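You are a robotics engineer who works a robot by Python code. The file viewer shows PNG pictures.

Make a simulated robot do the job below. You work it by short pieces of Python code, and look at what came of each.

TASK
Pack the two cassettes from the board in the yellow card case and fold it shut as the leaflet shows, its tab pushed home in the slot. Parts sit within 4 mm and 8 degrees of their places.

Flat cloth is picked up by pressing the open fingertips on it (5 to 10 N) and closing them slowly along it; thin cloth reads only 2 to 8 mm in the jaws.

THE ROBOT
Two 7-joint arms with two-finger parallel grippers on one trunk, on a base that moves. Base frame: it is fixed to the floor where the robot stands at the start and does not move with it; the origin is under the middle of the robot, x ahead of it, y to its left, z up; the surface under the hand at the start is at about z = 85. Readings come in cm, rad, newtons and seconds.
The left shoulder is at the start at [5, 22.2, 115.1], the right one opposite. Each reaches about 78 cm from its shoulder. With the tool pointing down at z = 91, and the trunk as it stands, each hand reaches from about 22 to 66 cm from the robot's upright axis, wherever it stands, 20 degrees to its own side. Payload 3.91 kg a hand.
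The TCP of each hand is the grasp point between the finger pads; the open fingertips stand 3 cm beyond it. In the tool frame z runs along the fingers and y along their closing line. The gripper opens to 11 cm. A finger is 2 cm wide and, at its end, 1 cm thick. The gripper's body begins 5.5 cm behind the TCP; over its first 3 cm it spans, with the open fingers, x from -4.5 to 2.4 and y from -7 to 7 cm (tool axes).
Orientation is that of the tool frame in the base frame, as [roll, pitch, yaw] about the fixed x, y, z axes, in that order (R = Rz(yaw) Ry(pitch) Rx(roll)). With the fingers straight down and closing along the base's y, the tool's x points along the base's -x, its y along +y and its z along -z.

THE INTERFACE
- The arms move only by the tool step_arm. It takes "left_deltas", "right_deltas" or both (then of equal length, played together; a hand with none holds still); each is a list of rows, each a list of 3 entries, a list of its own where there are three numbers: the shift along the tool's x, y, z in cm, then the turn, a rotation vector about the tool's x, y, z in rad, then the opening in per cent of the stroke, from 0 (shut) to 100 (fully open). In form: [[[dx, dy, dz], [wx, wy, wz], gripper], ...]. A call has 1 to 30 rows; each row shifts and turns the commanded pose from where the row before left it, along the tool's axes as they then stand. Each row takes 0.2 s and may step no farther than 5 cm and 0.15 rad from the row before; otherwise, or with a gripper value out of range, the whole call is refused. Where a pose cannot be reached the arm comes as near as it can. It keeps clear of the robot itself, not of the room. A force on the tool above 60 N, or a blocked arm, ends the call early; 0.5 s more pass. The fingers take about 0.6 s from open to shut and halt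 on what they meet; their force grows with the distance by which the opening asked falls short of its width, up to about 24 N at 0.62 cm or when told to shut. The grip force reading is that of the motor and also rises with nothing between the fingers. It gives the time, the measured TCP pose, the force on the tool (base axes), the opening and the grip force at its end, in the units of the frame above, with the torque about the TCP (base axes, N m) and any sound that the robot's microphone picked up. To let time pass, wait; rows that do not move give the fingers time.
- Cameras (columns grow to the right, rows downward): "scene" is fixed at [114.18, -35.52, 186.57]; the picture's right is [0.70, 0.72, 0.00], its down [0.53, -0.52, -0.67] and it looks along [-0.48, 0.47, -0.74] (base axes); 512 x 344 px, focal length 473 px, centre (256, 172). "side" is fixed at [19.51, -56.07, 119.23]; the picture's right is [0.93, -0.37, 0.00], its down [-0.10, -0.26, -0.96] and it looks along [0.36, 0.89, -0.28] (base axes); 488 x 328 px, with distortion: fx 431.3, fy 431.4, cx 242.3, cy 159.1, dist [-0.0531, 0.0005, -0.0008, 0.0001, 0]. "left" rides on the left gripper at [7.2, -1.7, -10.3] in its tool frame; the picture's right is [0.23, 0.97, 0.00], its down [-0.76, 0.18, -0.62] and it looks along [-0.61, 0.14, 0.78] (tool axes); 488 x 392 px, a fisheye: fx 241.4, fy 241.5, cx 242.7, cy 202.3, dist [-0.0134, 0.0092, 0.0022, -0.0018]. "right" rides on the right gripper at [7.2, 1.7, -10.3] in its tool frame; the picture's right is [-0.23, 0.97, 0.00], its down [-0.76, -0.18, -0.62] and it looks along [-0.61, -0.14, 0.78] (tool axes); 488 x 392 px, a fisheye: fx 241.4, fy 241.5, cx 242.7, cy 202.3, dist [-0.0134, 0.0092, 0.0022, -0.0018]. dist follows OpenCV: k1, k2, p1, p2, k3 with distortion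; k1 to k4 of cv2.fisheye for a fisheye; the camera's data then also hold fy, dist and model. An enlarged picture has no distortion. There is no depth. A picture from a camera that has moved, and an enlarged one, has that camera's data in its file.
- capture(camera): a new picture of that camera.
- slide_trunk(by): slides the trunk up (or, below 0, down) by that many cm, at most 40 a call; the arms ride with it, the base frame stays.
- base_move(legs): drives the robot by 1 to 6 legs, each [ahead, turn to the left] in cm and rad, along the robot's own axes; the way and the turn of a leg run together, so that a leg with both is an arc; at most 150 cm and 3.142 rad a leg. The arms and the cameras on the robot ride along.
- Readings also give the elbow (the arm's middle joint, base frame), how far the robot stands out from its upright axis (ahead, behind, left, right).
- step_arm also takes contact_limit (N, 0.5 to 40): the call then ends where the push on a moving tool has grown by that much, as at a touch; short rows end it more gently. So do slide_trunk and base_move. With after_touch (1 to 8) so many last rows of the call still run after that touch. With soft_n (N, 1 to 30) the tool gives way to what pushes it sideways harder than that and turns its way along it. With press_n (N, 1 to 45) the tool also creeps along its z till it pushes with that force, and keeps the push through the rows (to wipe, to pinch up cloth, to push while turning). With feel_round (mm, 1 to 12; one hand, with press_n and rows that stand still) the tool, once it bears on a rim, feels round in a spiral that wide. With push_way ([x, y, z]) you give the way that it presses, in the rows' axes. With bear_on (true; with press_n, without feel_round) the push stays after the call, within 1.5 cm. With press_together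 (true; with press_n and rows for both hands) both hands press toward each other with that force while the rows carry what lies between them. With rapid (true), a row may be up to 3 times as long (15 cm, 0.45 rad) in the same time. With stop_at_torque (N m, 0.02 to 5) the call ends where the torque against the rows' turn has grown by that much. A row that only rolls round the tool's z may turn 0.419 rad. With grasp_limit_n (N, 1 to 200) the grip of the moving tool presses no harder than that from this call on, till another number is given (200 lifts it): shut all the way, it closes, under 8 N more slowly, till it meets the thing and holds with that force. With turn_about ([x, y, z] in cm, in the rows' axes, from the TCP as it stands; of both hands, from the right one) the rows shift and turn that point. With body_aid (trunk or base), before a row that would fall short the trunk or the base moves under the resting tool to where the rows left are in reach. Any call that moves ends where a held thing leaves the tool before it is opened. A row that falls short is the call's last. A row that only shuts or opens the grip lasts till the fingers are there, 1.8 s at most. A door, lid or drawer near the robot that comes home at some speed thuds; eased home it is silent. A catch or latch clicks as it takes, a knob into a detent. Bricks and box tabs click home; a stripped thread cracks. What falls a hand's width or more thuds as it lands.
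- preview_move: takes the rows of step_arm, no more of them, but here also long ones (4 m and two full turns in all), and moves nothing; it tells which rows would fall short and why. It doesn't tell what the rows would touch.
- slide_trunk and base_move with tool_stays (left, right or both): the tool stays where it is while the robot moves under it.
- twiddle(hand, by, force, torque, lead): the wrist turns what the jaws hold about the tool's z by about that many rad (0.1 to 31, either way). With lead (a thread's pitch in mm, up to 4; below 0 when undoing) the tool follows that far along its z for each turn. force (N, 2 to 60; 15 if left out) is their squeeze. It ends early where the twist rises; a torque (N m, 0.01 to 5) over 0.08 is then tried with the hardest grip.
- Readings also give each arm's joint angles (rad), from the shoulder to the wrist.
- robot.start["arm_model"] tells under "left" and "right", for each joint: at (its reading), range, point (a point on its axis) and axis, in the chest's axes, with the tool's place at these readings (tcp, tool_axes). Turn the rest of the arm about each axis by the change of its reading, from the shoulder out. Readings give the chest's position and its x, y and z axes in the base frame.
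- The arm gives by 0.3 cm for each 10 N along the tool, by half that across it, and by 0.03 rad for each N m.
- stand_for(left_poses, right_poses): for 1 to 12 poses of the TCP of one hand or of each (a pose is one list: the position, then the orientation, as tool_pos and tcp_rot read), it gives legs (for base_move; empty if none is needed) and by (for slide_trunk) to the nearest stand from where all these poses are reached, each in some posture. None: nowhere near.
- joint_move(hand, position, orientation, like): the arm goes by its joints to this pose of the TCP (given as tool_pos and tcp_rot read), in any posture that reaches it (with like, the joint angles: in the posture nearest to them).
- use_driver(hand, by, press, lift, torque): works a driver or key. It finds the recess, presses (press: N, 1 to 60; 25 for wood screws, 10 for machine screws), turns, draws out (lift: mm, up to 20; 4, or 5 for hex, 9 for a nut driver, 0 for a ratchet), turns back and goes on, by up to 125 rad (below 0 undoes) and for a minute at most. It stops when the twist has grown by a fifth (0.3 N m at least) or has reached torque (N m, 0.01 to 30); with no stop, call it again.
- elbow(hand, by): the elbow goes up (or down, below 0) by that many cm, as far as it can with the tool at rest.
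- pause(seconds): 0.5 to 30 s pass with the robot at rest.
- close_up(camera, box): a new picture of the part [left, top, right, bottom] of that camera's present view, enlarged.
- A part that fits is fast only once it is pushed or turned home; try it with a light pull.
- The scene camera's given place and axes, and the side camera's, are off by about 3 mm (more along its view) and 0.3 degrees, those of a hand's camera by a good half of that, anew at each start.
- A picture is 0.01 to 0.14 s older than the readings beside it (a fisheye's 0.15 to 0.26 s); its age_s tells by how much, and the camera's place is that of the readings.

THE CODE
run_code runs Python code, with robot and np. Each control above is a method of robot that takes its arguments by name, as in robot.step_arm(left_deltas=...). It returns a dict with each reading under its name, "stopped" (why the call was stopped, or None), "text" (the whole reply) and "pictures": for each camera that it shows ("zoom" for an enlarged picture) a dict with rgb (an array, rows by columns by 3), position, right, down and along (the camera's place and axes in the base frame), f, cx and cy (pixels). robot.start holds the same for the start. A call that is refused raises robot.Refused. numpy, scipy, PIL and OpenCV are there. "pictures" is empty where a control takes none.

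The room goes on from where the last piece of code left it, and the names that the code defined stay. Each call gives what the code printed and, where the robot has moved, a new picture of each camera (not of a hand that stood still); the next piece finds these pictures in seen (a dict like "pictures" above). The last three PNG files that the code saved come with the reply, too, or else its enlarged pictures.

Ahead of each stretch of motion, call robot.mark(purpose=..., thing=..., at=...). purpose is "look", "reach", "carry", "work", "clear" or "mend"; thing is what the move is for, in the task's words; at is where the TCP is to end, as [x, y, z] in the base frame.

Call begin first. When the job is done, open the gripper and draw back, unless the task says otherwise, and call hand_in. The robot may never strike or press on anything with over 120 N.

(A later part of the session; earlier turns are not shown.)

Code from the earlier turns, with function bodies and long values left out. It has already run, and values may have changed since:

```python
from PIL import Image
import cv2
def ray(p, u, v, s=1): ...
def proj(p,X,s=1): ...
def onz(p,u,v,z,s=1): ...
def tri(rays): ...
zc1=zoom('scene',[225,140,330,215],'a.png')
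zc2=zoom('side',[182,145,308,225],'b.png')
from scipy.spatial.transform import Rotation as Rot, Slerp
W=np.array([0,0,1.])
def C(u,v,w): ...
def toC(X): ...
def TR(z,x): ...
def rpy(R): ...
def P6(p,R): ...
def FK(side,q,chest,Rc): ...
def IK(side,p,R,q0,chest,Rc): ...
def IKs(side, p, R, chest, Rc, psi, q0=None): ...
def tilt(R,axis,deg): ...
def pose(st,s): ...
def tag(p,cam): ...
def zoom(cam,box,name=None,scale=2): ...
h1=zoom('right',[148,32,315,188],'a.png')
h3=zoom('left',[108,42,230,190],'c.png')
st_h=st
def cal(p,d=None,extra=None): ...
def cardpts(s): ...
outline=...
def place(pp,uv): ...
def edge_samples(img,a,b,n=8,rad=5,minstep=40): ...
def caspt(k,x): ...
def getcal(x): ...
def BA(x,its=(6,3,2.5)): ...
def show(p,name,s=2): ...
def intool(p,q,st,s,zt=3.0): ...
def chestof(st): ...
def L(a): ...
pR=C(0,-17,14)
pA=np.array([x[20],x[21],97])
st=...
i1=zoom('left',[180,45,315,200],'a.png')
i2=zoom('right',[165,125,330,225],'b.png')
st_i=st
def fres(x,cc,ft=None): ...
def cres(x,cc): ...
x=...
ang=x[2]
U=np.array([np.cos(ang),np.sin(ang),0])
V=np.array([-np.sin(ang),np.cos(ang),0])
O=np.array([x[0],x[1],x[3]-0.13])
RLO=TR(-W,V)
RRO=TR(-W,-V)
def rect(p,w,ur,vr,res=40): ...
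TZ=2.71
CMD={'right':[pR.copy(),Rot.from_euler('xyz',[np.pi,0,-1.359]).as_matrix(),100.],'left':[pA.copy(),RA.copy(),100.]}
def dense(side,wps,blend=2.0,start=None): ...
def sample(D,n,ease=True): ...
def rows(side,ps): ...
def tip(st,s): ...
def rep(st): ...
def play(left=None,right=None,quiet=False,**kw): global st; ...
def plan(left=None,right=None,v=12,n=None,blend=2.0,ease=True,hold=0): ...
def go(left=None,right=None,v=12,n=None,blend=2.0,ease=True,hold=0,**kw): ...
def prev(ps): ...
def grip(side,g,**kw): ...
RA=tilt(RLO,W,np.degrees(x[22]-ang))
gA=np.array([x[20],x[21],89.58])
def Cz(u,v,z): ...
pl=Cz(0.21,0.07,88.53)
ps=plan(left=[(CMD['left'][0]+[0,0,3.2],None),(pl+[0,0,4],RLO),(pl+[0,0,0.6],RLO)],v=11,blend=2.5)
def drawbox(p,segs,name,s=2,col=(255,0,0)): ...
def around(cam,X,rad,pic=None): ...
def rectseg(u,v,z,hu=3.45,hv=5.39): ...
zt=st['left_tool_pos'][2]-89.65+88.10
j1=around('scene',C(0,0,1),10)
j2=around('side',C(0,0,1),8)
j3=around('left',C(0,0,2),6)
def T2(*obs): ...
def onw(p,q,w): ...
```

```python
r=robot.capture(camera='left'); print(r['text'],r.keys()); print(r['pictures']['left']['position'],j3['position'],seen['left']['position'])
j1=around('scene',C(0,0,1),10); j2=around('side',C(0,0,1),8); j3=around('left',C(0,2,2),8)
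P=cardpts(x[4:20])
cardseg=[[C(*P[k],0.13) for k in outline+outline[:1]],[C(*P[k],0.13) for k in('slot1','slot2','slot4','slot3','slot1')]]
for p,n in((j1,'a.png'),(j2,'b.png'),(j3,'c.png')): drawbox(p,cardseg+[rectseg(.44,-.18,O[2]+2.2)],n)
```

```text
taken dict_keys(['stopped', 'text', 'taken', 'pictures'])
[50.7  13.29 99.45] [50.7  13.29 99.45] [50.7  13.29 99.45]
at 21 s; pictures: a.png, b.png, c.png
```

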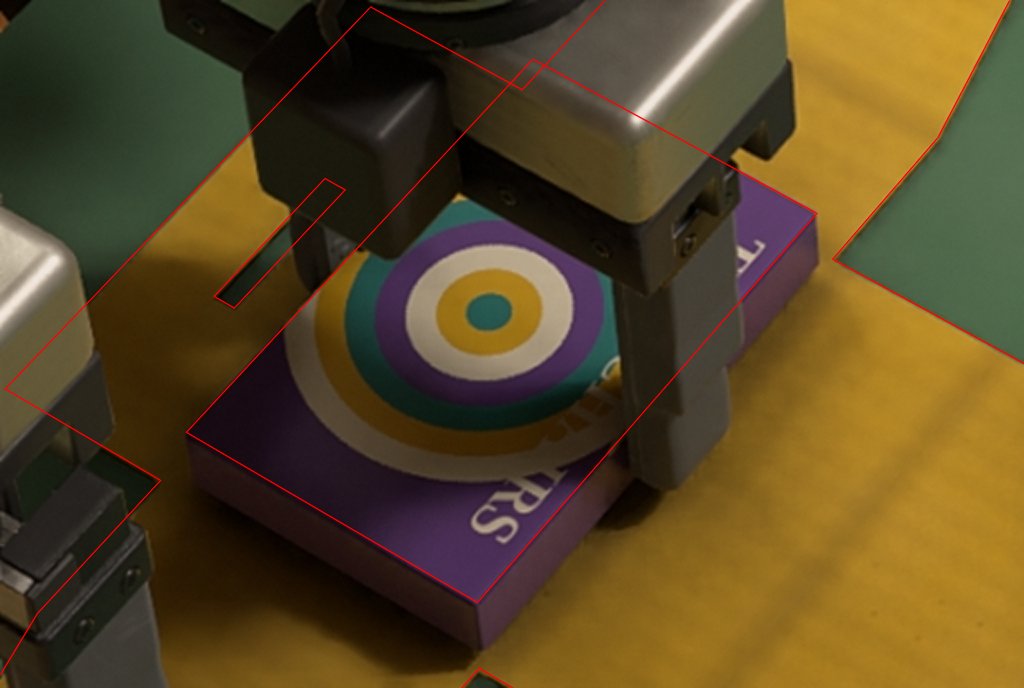

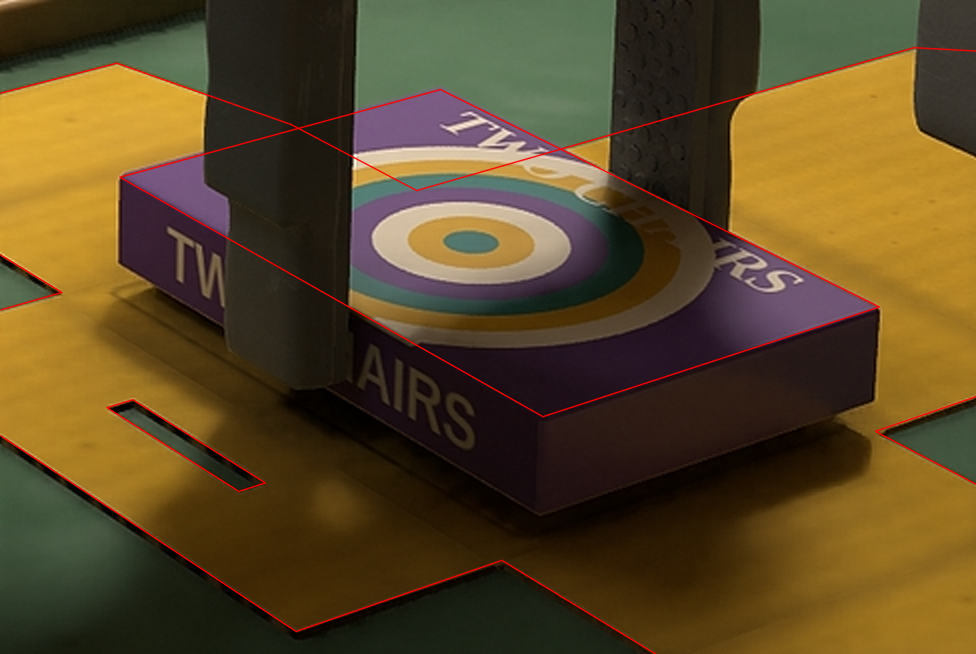

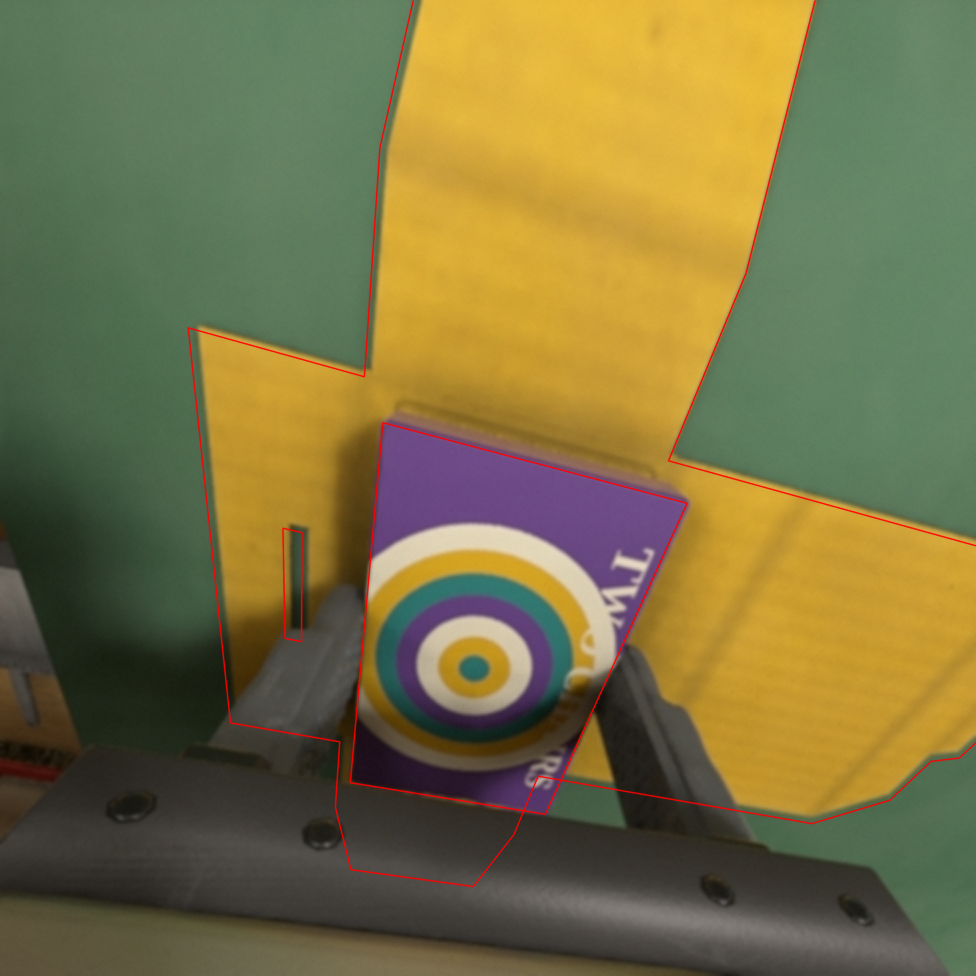

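```python
offs={}
for s,lst in(('left',[(robot.start,robot.start['pictures']['left']),(st_h,h3),(st_i,i1),(st,j3)]),('right',[(robot.start,robot.start['pictures']['right']),(st_h,h1),(st_i,i2)])):
    for s_,p in lst:
        P_,R_=pose(s_,s); print(s,R_.T@(p['position']-P_),p['age_s'])
P_,R_=pose(st,'left'); print(toC(j3['position']-R_@[7.23,-1.72,-10.35]),j1['age_s'],j2['age_s'])
```

```text
left [  7.26  -1.83 -10.33] 0.237
left [  7.26  -1.74 -10.29] 0.213
left [  7.25  -1.66 -10.48] 0.24
left [  7.22  -1.61 -10.59] 0.229
right [  7.23   1.77 -10.37] 0.231
right [  7.16   1.85 -10.38] 0.24
right [  7.19   1.72 -10.35] 0.234
[ 0.48 -0.01  3.81] 0.113 0.113
at 21 s; pictures: none, as the robot has not moved
```

```python
p0=CMD['left'][0].copy(); p1=p0-0.18*U+0.19*V
play(left=[[p1-[0,0,dz],RLO,0] for dz in (0.1,0.25,0.4,0.5,0.6,0.68,0.76)],contact_limit=2.5)
j1=around('scene',C(0,0,1),10); j2=around('side',C(0,0,1),8)
for p,n in((j1,'a.png'),(j2,'b.png')): drawbox(p,[rectseg(.23,0,O[2]+1.73)],n)
print(st['left_tool_pos'],p1)
```

```text
L tip [0.08 0.27 0.6 ] err [0.05 0.01 0.22] rot [0.06 0.03 0.09] F [-0.45  0.3  -0.2 ] gap 6.94 gf 11.6
  R tip [ -0.03 -17.09  11.22] err [ 0.03 -0.09 -0.02] rot [0.06 0.09 0.  ] F [ 0.47 -0.2   0.8 ] gap 11.05 gf 0.1
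  t 22.3 ["left joints allow a turn about the tool's z of: [2.793, -3.316]", "stopped in row 5 (left hand): the force on the tool changed by as much as was asked; the commanded pose now lies on the row's line, as far along as the tool got"]
[53.46, 6.78, 88.59] [53.41  6.76 89.13]
at 22 s; pictures: scene, left, side, a.png, b.png
```

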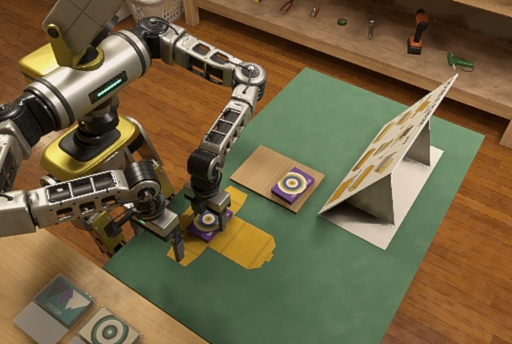

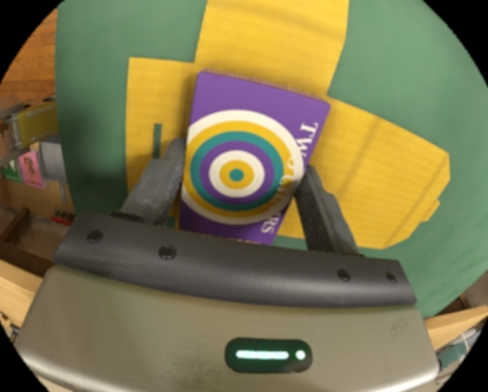

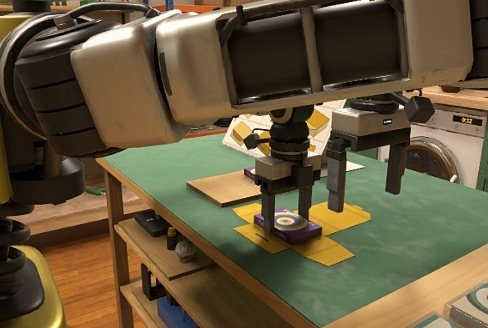

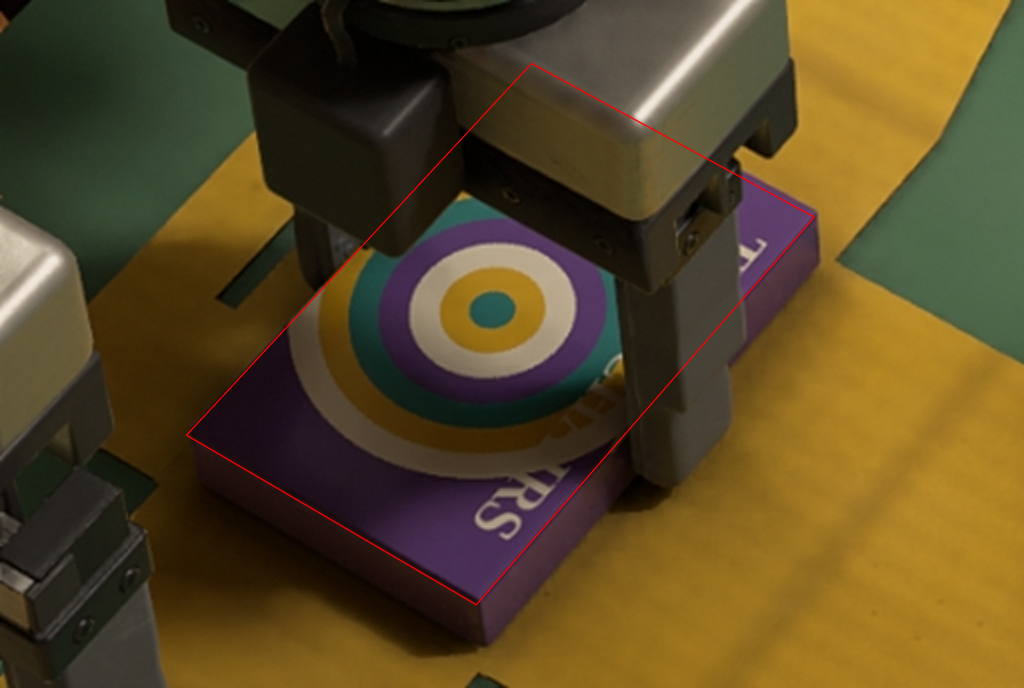

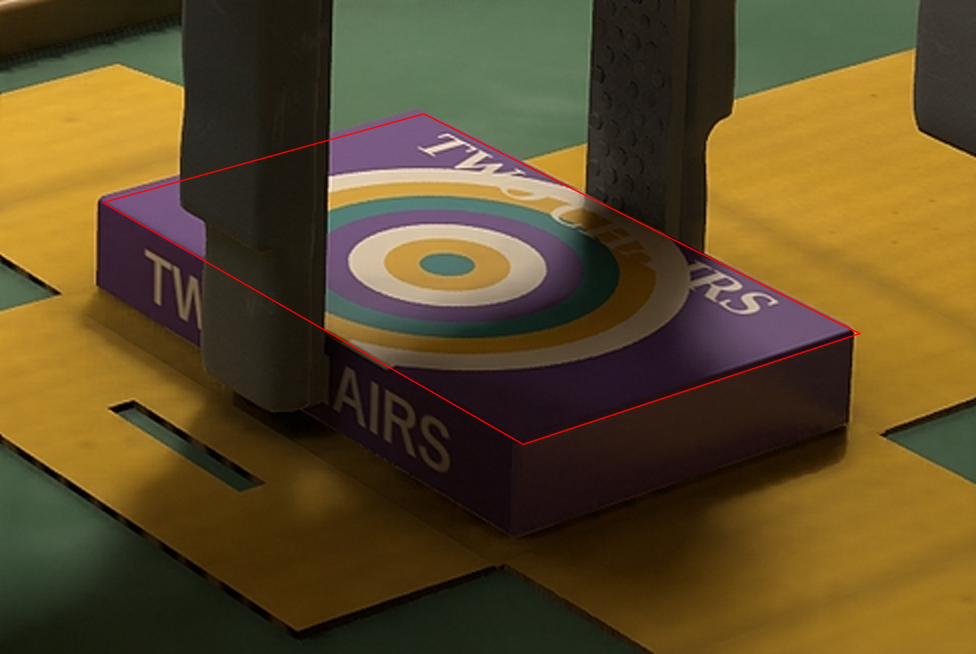

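```python
CMD['left'][0]=np.array([p1[0],p1[1],88.62])+0.12*U-0.05*V; CMD['left'][1]=RLO
pr_=CMD['left'][0]-0.08*V
print('release at',toC(pr_))
play(left=[[pr_,RLO,0],[pr_,RLO,70],[pr_,RLO,78]],quiet=True)
RB=tilt(RLO,W,np.degrees(x[25]-ang)); gB=np.array([x[23],x[24],89.62])
robot.mark(purpose="reach",thing="second cassette",at=L(gB))
ps=plan(left=[(pr_+[0,0,5.5],RLO,82),(gB+[0,0,4.8],RB,82),(gB,RB,82)],v=13,blend=2.8)
prev(ps); play(**ps)
if not st['stopped']: grip('left',0)
j1=around('scene',gB-[0,0,2],10); j2=around('side',gB-[0,0,2],8); j3=around('left',gB-[0,0,1.5],6)
show(j1,'a.png');show(j2,'b.png');show(j3,'c.png')
```

```text
release at [0.15 0.13 3.34]
preview: every row is in reach
  L tip [12.49 21.93  2.68] err [0.16 0.12 1.05] rot [0.04 0.89 0.06] F [ 2.82  1.23 21.8 ] gap 8.77 gf 0.1
  R tip [ -0.12 -17.01  11.27] err [-0.07 -0.01  0.03] rot [ 0.11 -0.03 -0.  ] F [-0.19  0.55 -0.4 ] gap 11.05 gf 0.0
  t 26.5 ["left joints allow a turn about the tool's z of: [1.92, -3.84]"]
  L tip [12.5  21.73  2.95] err [ 0.12 -0.06  1.32] rot [-0.14 -0.19  0.06] F [-2.11 -0.77 20.9 ] gap 0.0 gf 19.3
  R tip [ -0.2  -17.01  11.34] err [-0.15 -0.01  0.1 ] rot [ 0.11 -0.03 -0.  ] F [-0.41 -0.94  0.3 ] gap 11.05 gf 0.1
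  t 30.7 ["left joints allow a turn about the tool's z of: [1.92, -3.84]"]
at 31 s; pictures: scene, left, side, a.png, b.png, c.png
```

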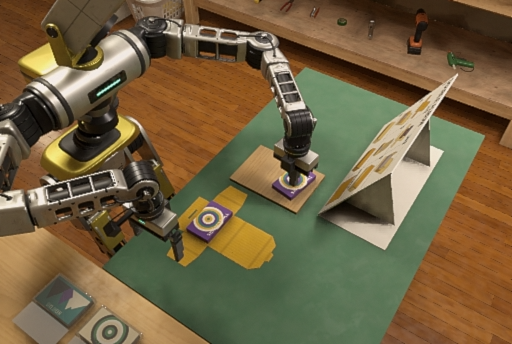

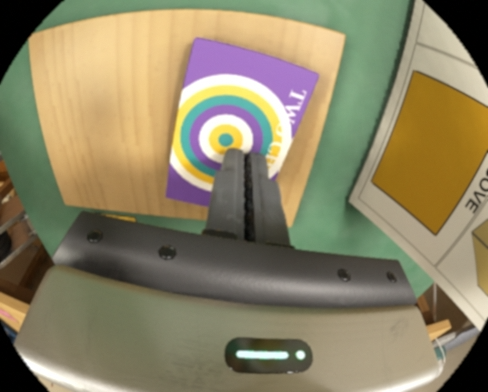

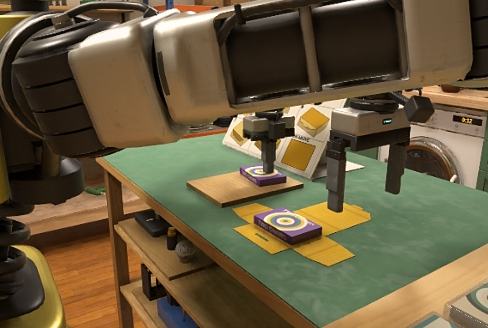

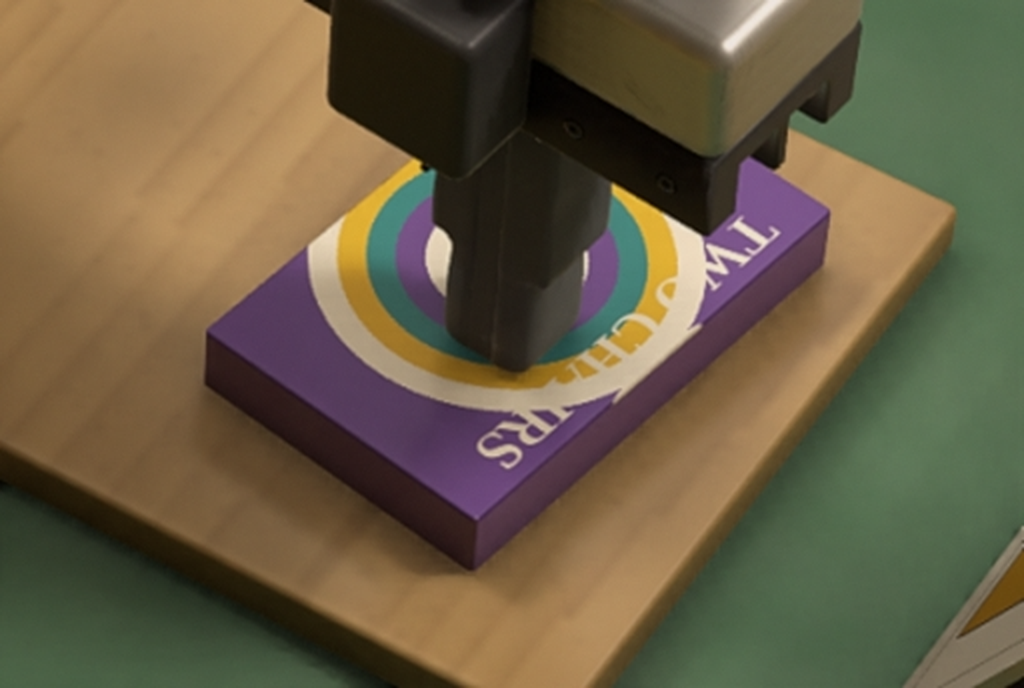

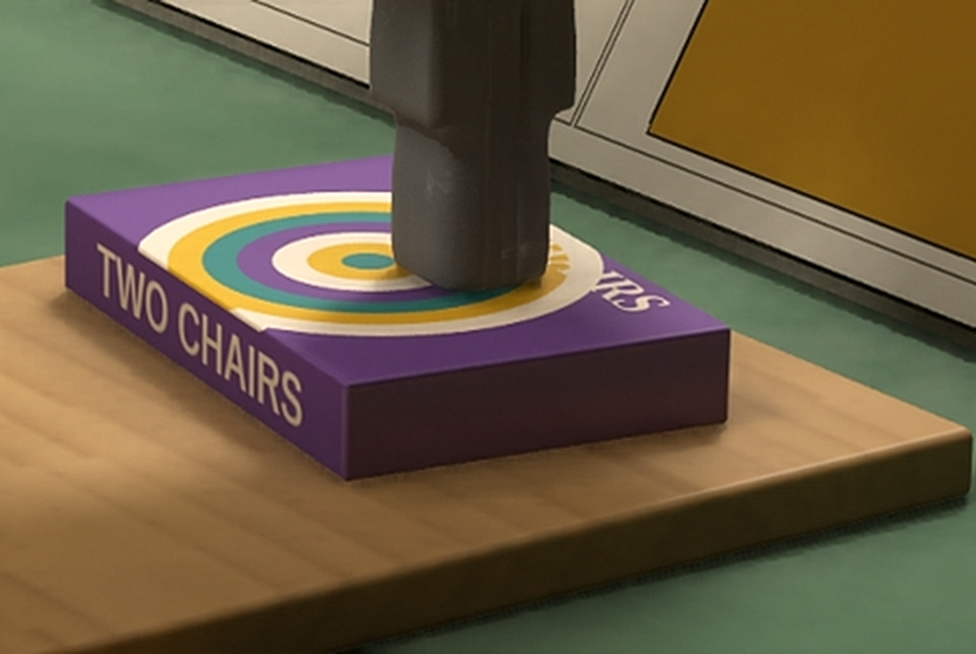

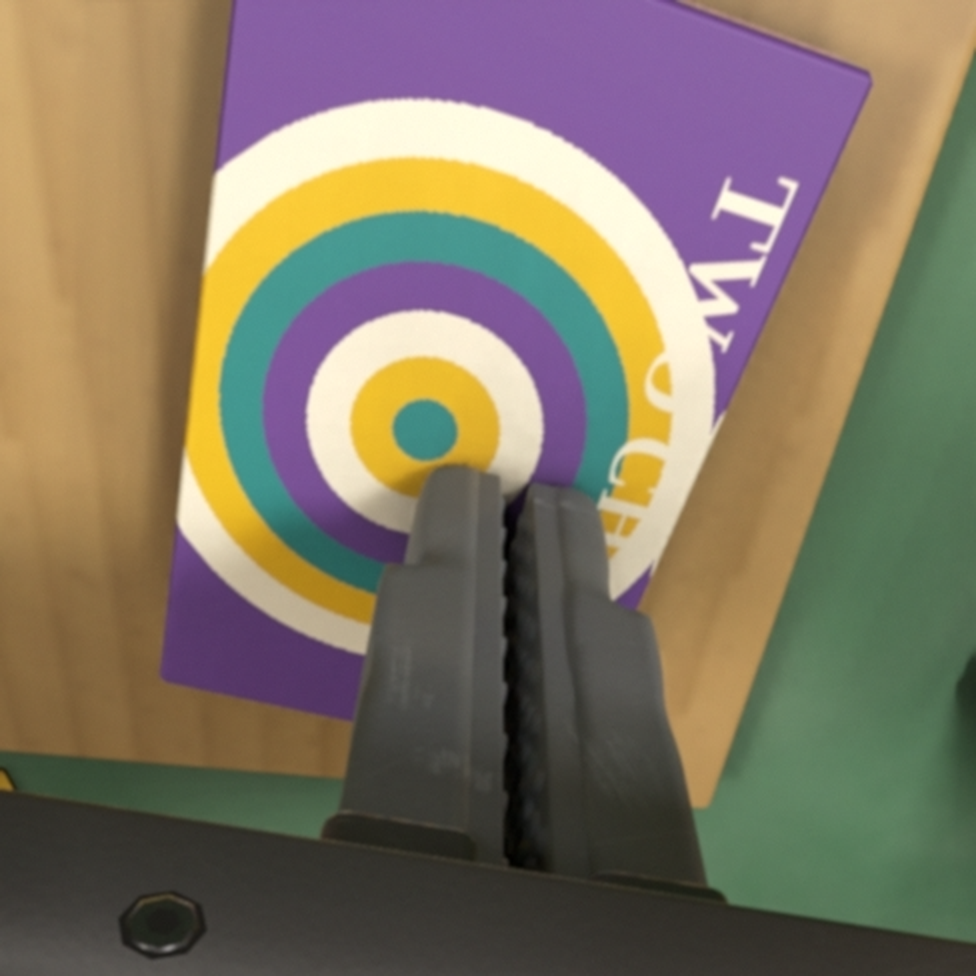

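```python
def T3(*obs): return tri([ray(cal(p),*q,s=2) for p,q in obs])[0]
now=dict(B_FR=T3((j1,(206,333)),(j2,(347,385))),B_BR=T3((j1,(477,519)),(j2,(730,329))),B_BL=T3((j1,(831,211)),(j3,(872,80))),B_c=T3((j2,(362,261)),(j3,(425,429))))
for k,v in now.items(): print(k,v,caspt(k,x))
print('board',T3((j1,(600,668)),(j2,(972,432))),T3((zc1,(687,667)),(zc2,(942,314))), onz(cal(j1),956,210,86.52,2),onz(cal(zc1),950,326,86.52,2))
print(st['text'])
print(np.array([toC(p[0]) for p in ps['left']]))
k1=around('scene',C(0,0,1),10); k2=around('side',C(0,0,1),8)
for p,n in((k1,'a.png'),(k2,'b.png')): drawbox(p,cardseg+[rectseg(.23,0,O[2]+1.73)],n)
```

```text
B_FR [56.94 26.15 88.06] [58.02 24.72 88.1 ]
B_BR [63.82 26.49 88.06] [64.9 25.4 88.1]
B_BL [63.26 37.22 87.98] [63.84 36.13 88.1 ]
B_c [59.61 31.63 88.16] [60.57 30.39 88.1 ]
board [67.56 25.99 86.4 ] [67.45 24.88 86.35] [64.3  40.21 86.52] [64.33 40.21 86.52]
time: 30.7
left_tool_pos: [61.06, 30.39, 90.94]
left_tcp_rot: [3.138, 0.002, 1.67]
left_force: [-1.9, -1.2, 20.9]
left_mean force: [-0.74, 0.06, 21.45]
left_moment: [0.08, 0.12, 0.05]
left_finger_gap: 0.0
left_finger_force: 19.3
left_joint angles: [1.447, 0.614, -1.538, 1.335, 1.484, -1.508, -0.93]
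left_elbow: [35.45, 43.96, 111.74]
right_tool_pos: [56.83, -10.17, 99.33]
right_tcp_rot: [-3.141, 0.002, -1.359]
right_force: [-0.2, -1.0, 0.3]
right_mean force: [-0.03, -0.16, 0.05]
right_moment: [0.02, -0.01, 0.02]
right_finger_gap: 11.05
right_finger_force: 0.1
right_joint angles: [1.848, 0.831, -1.799, 1.904, 1.742, -1.492, -0.559]
right_elbow: [45.03, -36.45, 120.27]
left joints allow a turn about the tool's z of: [1.92, -3.84]
trunk travel left (down, up): [-38.9, 9.4]
robot x, y, heading: [12.22, 0.94, 0.173]
stands out: [58.8, 29.3, 44.0, 49.5]
chest position: [12.23, 0.87, 114.79]
chest axes: [[0.984, 0.178, 0.0018], [-0.178, 0.984, 0.0009], [-0.0017, -0.0012, 1.0]]
stops so far: 1
[[ 0.15  0.13  4.4 ]
 [ 0.15  0.14  6.21]
 [ 0.61  0.94  8.34]
 [ 1.97  3.36  8.89]
 [ 3.56  6.17  8.93]
 [ 5.24  9.16  8.97]
 [ 6.96 12.2   9.01]
 [ 8.65 15.19  9.05]
 [10.23 18.    9.09]
 [11.64 20.51  8.94]
 [12.36 21.77  7.21]
 [12.38 21.8   5.4 ]
 [12.38 21.8   4.34]]
at 31 s; pictures: a.png, b.png
```

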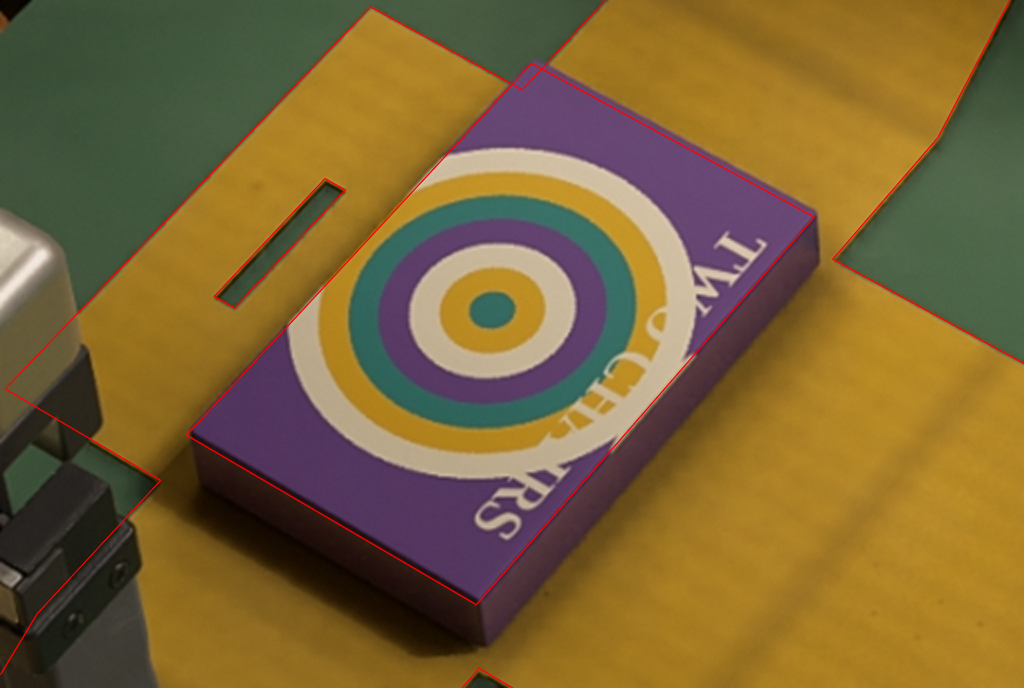

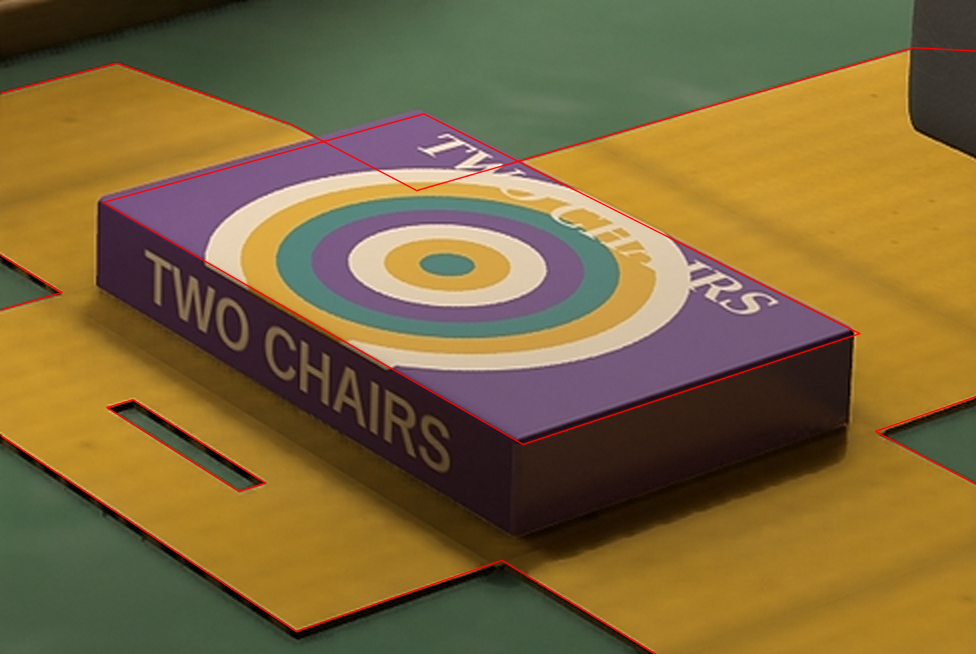

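```python
RB=tilt(RLO,W,2.9-np.degrees(ang)); gB=np.array([60.02,31.68,89.62])
robot.mark(purpose="mend",thing="second cassette",at=L(gB))
p0=CMD['left'][0].copy()
go(left=[(p0+[0,0,2.3],None,0),(gB+[0,0,2.7],RB,84)],n=8,blend=0.6,hold=1)
ok=go(left=[(gB,RB,84)],n=6,contact_limit=4)
if ok and abs(st['left_force'][2])<3: grip('left',0)
j1=around('scene',gB-[0,0,2],10); j2=around('side',gB-[0,0,2],8); j3=around('left',gB-[0,0,1.5],7)
show(j2,'b.png');show(j3,'c.png')
```

```text
L tip [11.61 23.26  4.37] err [-0.13  0.04  0.04] rot [ 0.01  0.03 -0.08] F [-0.11  0.43  1.3 ] gap 9.29 gf 0.1
  R tip [ -0.16 -17.    11.27] err [-0.1  -0.    0.03] rot [0.06 0.09 0.  ] F [ 0.1  -0.02 -0.4 ] gap 11.05 gf 0.0
  t 32.6 ["left joints allow a turn about the tool's z of: [1.92, -4.014]"]
  L tip [11.72 23.19  1.75] err [-0.03 -0.03  0.12] rot [0.01 0.03 0.03] F [-0.79 -0.34  0.4 ] gap 9.29 gf 0.0
  R tip [ -0.15 -17.    11.26] err [-0.09 -0.01  0.02] rot [0.06 0.09 0.  ] F [-0.08  0.12  0.1 ] gap 11.05 gf 0.1
  t 34.2 ["left joints allow a turn about the tool's z of: [1.92, -4.014]"]
  L tip [11.72 23.18  1.76] err [-0.03 -0.04  0.13] rot [0.01 0.03 0.03] F [ 0.06 -0.22 -0.4 ] gap 6.97 gf 11.0
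  R tip [ -0.15 -17.    11.25] err [-0.09 -0.01  0.01] rot [0.06 0.09 0.  ] F [-1.09 -1.71  0.6 ] gap 11.05 gf 0.0
  t 35.6 ["left joints allow a turn about the tool's z of: [1.92, -4.014]"]
at 36 s; pictures: scene, left, side, b.png, c.png
```

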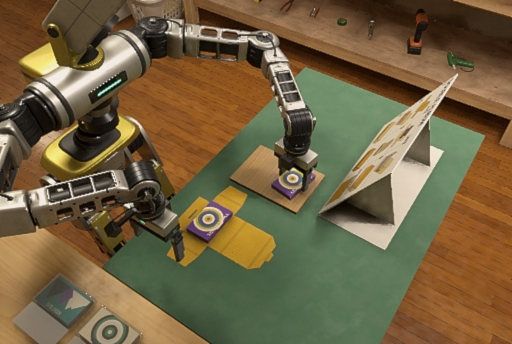

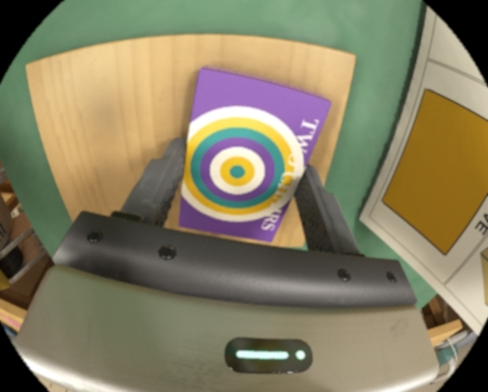

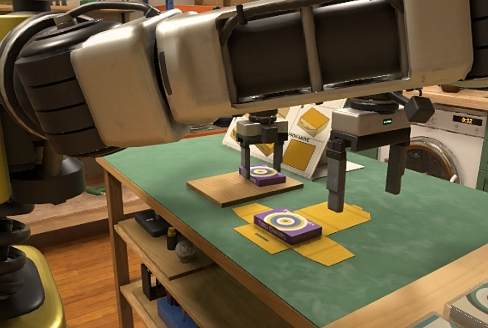

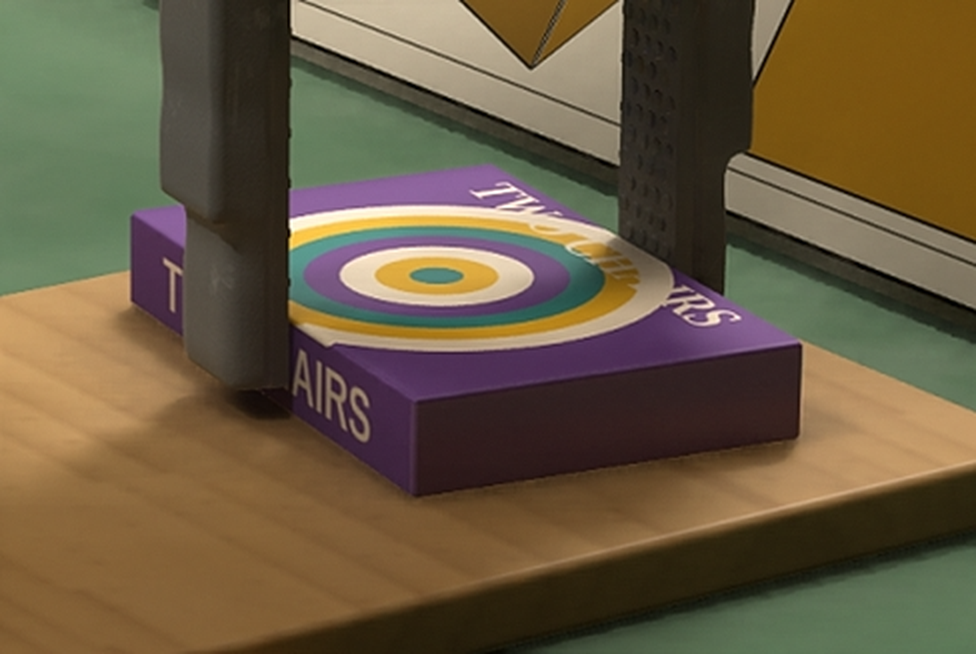

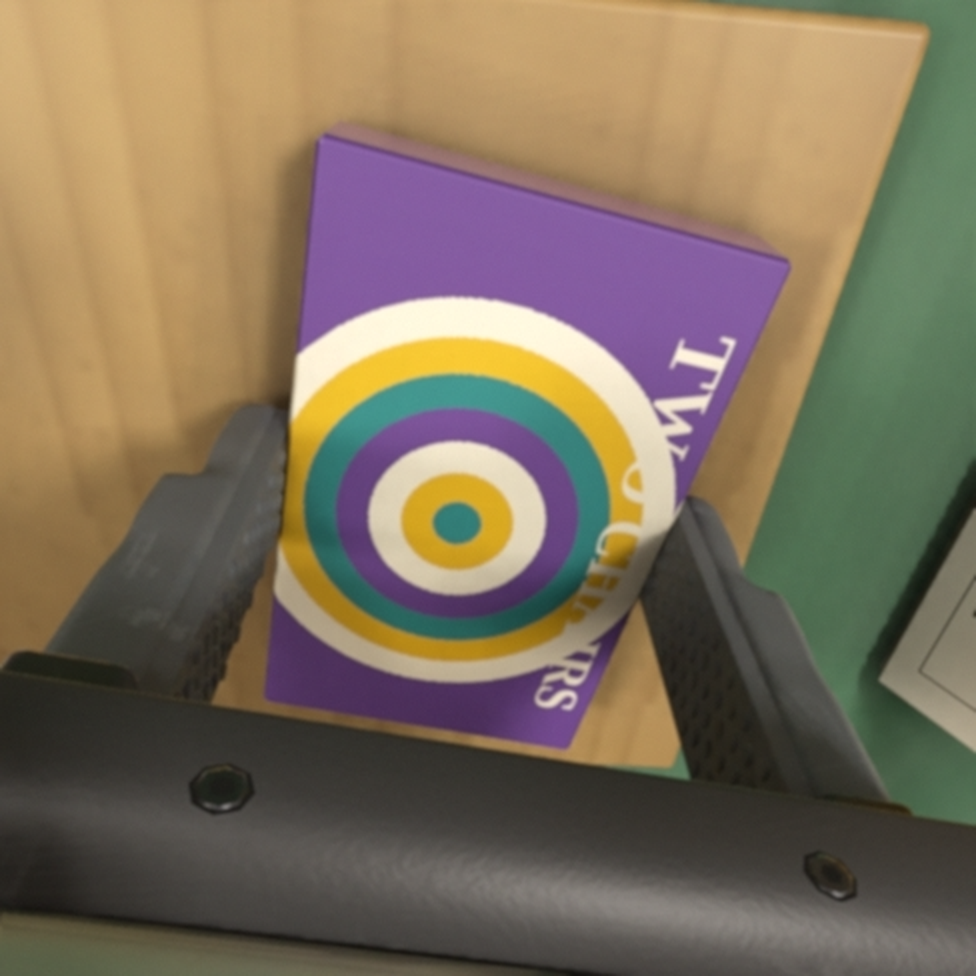

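```python
pl=Cz(0.15,0.12,90.17)
robot.mark(purpose="carry",thing="second cassette",at=L(pl))
go(left=[(CMD['left'][0]+[0,0,3.5],None),(pl+[0,0,3.5],RLO),(pl+[0,0,0.9],RLO)],v=9,blend=2.2,hold=1)
j1=around('scene',C(0,0,2),10); j2=around('side',C(0,0,2),8)
for p,n in((j1,'a.png'),(j2,'b.png')): drawbox(p,[rectseg(.23,0.05,O[2]+4.2)],n)
```

```text
L tip [0.17 0.17 3.06] err [ 0.02  0.05 -0.02] rot [-0.17  0.03 -0.2 ] F [-1.16 -0.16 -1.  ] gap 6.96 gf 10.9
  R tip [ -0.15 -17.    11.25] err [-0.09 -0.01  0.01] rot [0.06 0.09 0.  ] F [-0.38 -0.33  0.1 ] gap 11.05 gf 0.0
  t 39.6 ["left joints allow a turn about the tool's z of: [2.793, -3.142]"]
at 40 s; pictures: scene, left, side, a.png, b.png
```

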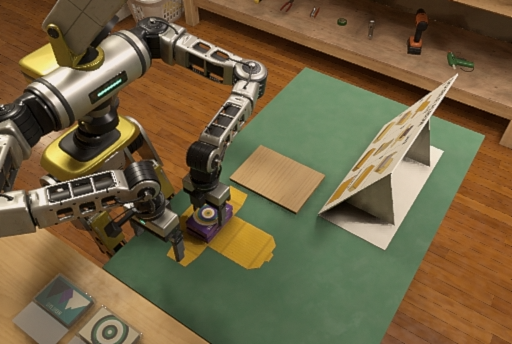

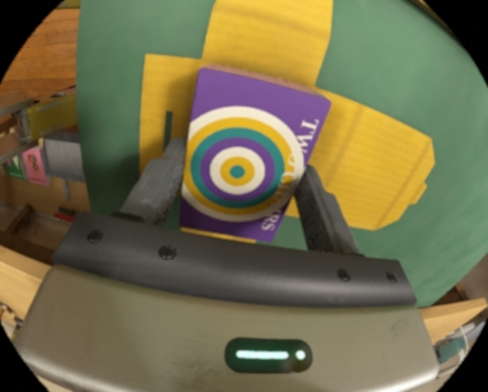

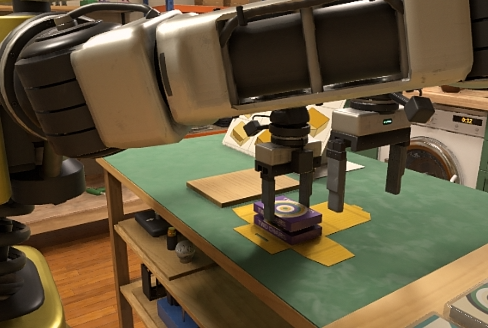

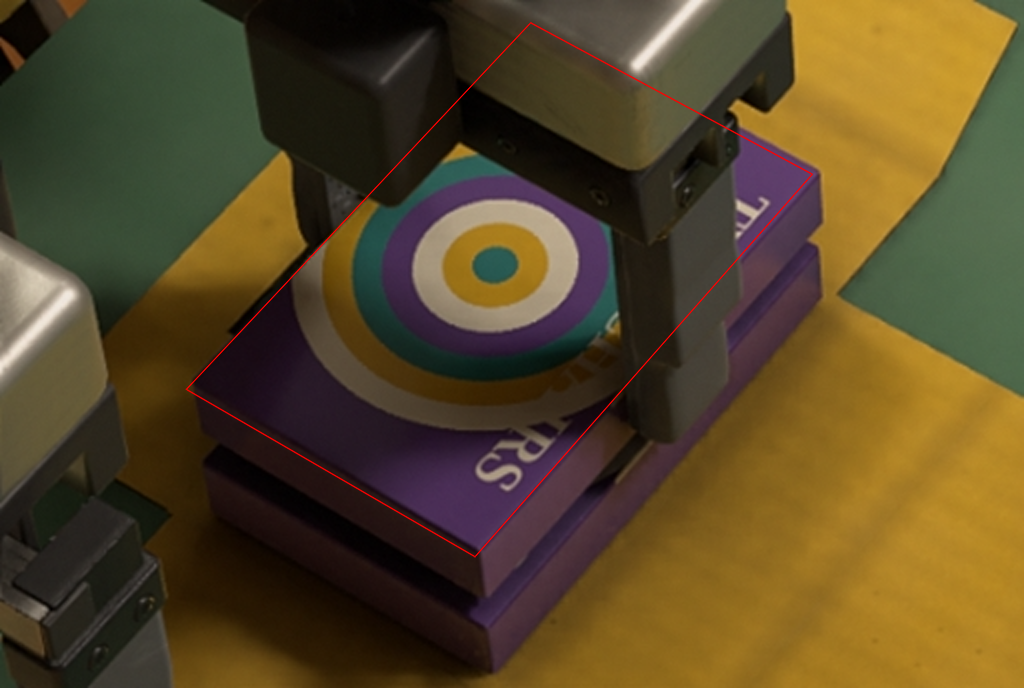

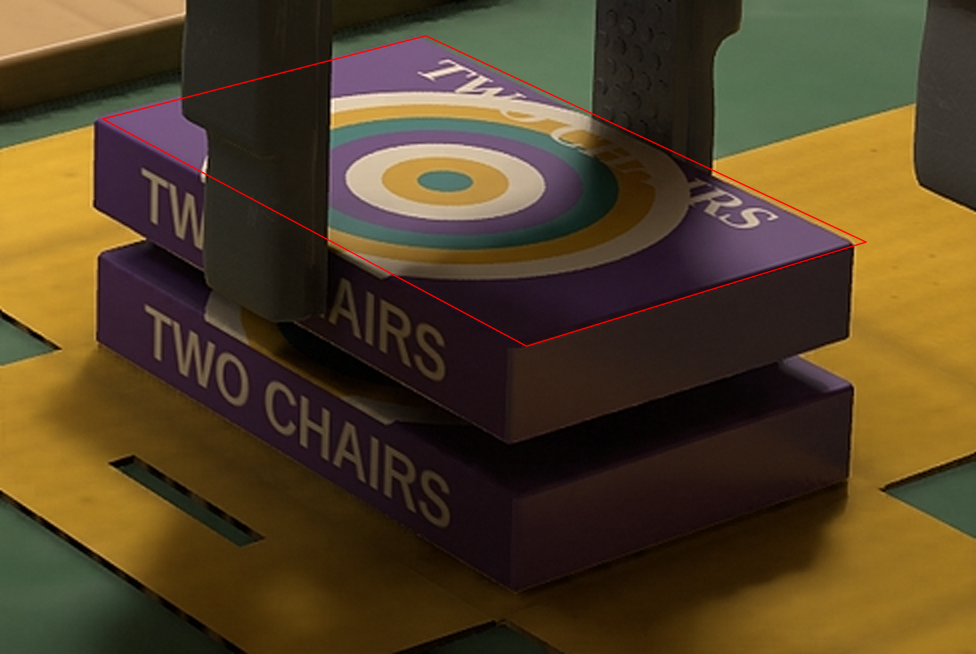

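```python
print(T2((j1,(495,264)),(j2,(443,181))),T2((j1,(479,553)),(j2,(853,245))),T2((j1,(193,388)),(j2,(511,348))))
p0=CMD['left'][0].copy(); p1=p0-0.22*V+0.02*U
play(left=[[p1-[0,0,dz],RLO,0] for dz in (0.15,0.35,0.55,0.68,0.78,0.86,0.94,1.02)],contact_limit=2.5)
j1=around('scene',C(0,0,2),10); j2=around('side',C(0,0,2),8)
for p,n in((j1,'a.png'),(j2,'b.png')): drawbox(p,[rectseg(.23,0,O[2]+3.33)],n)
print(st['left_tool_pos'],p1)
```

```text
(array([-0.16,  0.29,  4.15]), array([0., 0.])) (array([ 3.63, -5.15,  4.07]), array([0.02, 0.02])) (array([-3.25, -5.11,  4.04]), array([0.06, 0.06]))
  L tip [0.22 0.04 2.32] err [0.05 0.14 0.26] rot [-0.06 -0.03 -0.31] F [ 0.59 -0.13  0.5 ] gap 6.96 gf 11.3
  R tip [ -0.16 -17.    11.25] err [-0.1  -0.    0.01] rot [0.06 0.09 0.  ] F [0.59 0.38 1.  ] gap 11.05 gf 0.1
  t 41.4 ["left joints allow a turn about the tool's z of: [2.793, -3.142]", "stopped in row 7 (left hand): the force on the tool changed by as much as was asked; the commanded pose now lies on the row's line, as far along as the tool got"]
[53.64, 6.59, 90.31] [53.62  6.44 91.07]
at 41 s; pictures: scene, left, side, a.png, b.png
```

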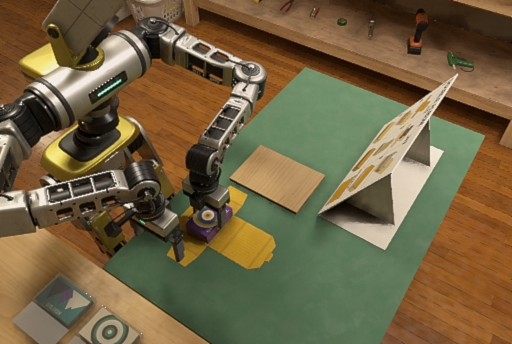

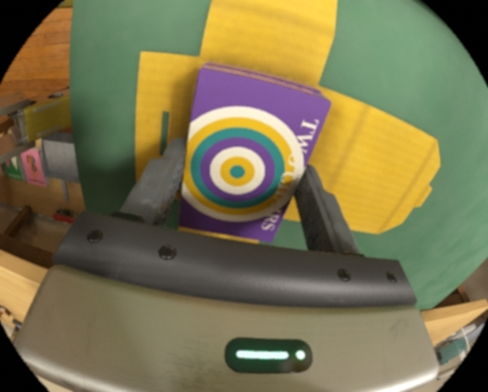

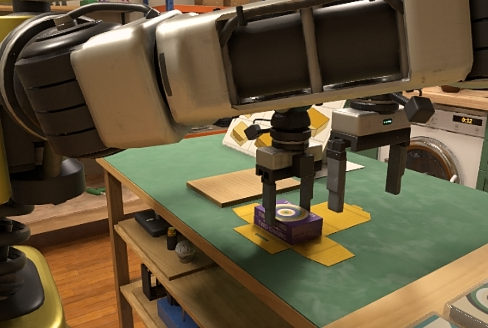

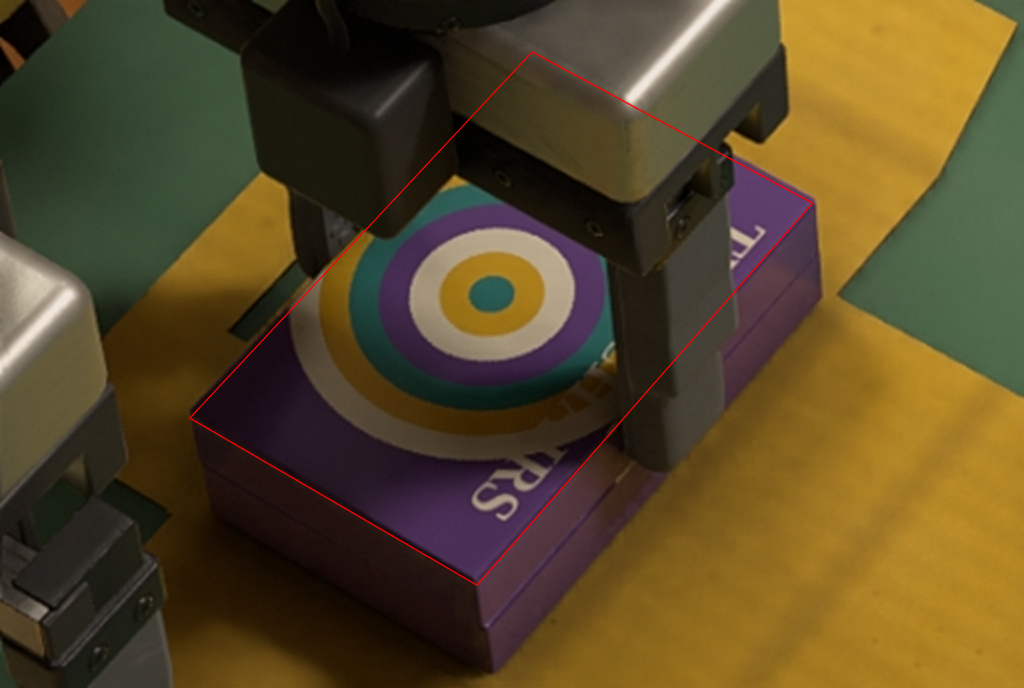

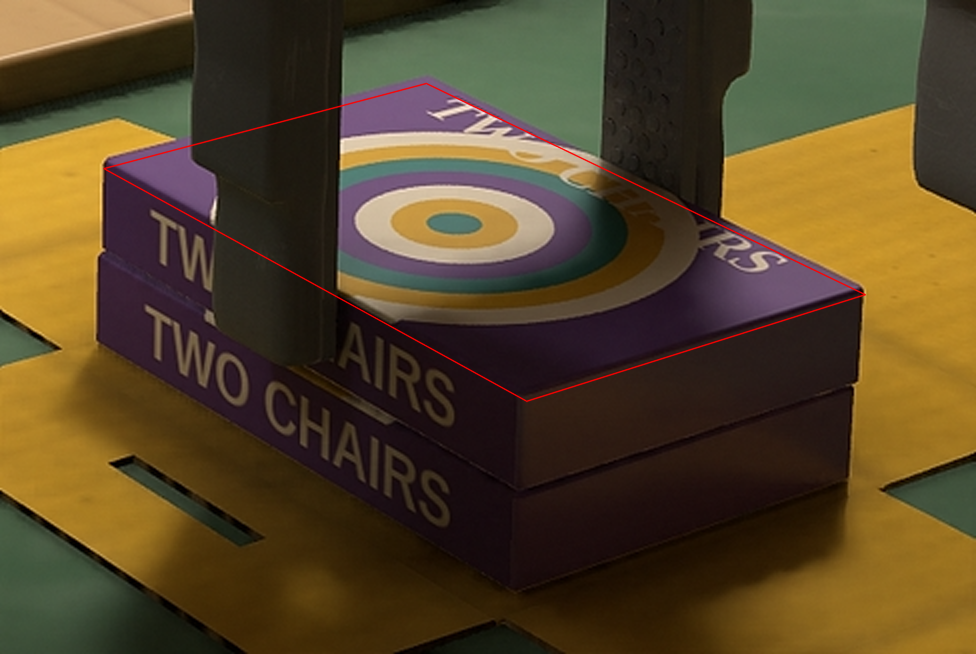

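```python
def TP(u,v,w,R,off=(0,0,0)):
    # TCP position that puts the tool point (off + fingertip centre) at card coordinates u,v,w
    return C(u,v,w)-R@(np.array(off,float)+[0,0,TZ])
CMD['left'][0]=np.array([p1[0],p1[1],90.27])+0.03*U+0.06*V; CMD['left'][1]=RLO
CMD['right'][0]=CMD['right'][0]-0.04*U
robot.mark(purpose="clear",thing="second cassette",at=L(CMD['left'][0]))
grip('left',78,quiet=True)
robot.mark(purpose="reach",thing="side flaps of the card case",at=L(TP(0,12.3,0,RLO)))
ps=plan(left=[(TP(0.15,11.5,2.3,RLO),RLO,78),(TP(0,12.3,0.5,RLO),RLO,72)],right=[(TP(0,-12.3,3,RRO),RRO,72),(TP(0,-12.3,0.5,RRO),RRO,72)],v=7,hold=1)
prev(ps); play(**ps)
j1=around('left',C(0,11,0),7); j2=around('side',C(0,0,2),14); j3=around('right',C(0,-11,0),7)
show(j1,'a.png');show(j2,'b.png');show(j3,'c.png')
```

```text
preview: every row is in reach
  L tip [-0.1  12.42  0.47] err [-0.11  0.13 -0.03] rot [-0.23 -0.03  0.32] F [-0.24 -0.15 -0.2 ] gap 7.85 gf 0.2
  R tip [ -0.13 -12.18   0.52] err [-0.12  0.13  0.02] rot [-0.11  0.32 -0.16] F [ 0.92  0.01 -0.4 ] gap 8.07 gf 0.1
  t 44.8 ["left joints allow a turn about the tool's z of: [2.618, -3.316]", "right joints allow a turn about the tool's z of: [3.316, -2.443]"]
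at 45 s; pictures: scene, right, left, side, a.png, b.png, c.png
```

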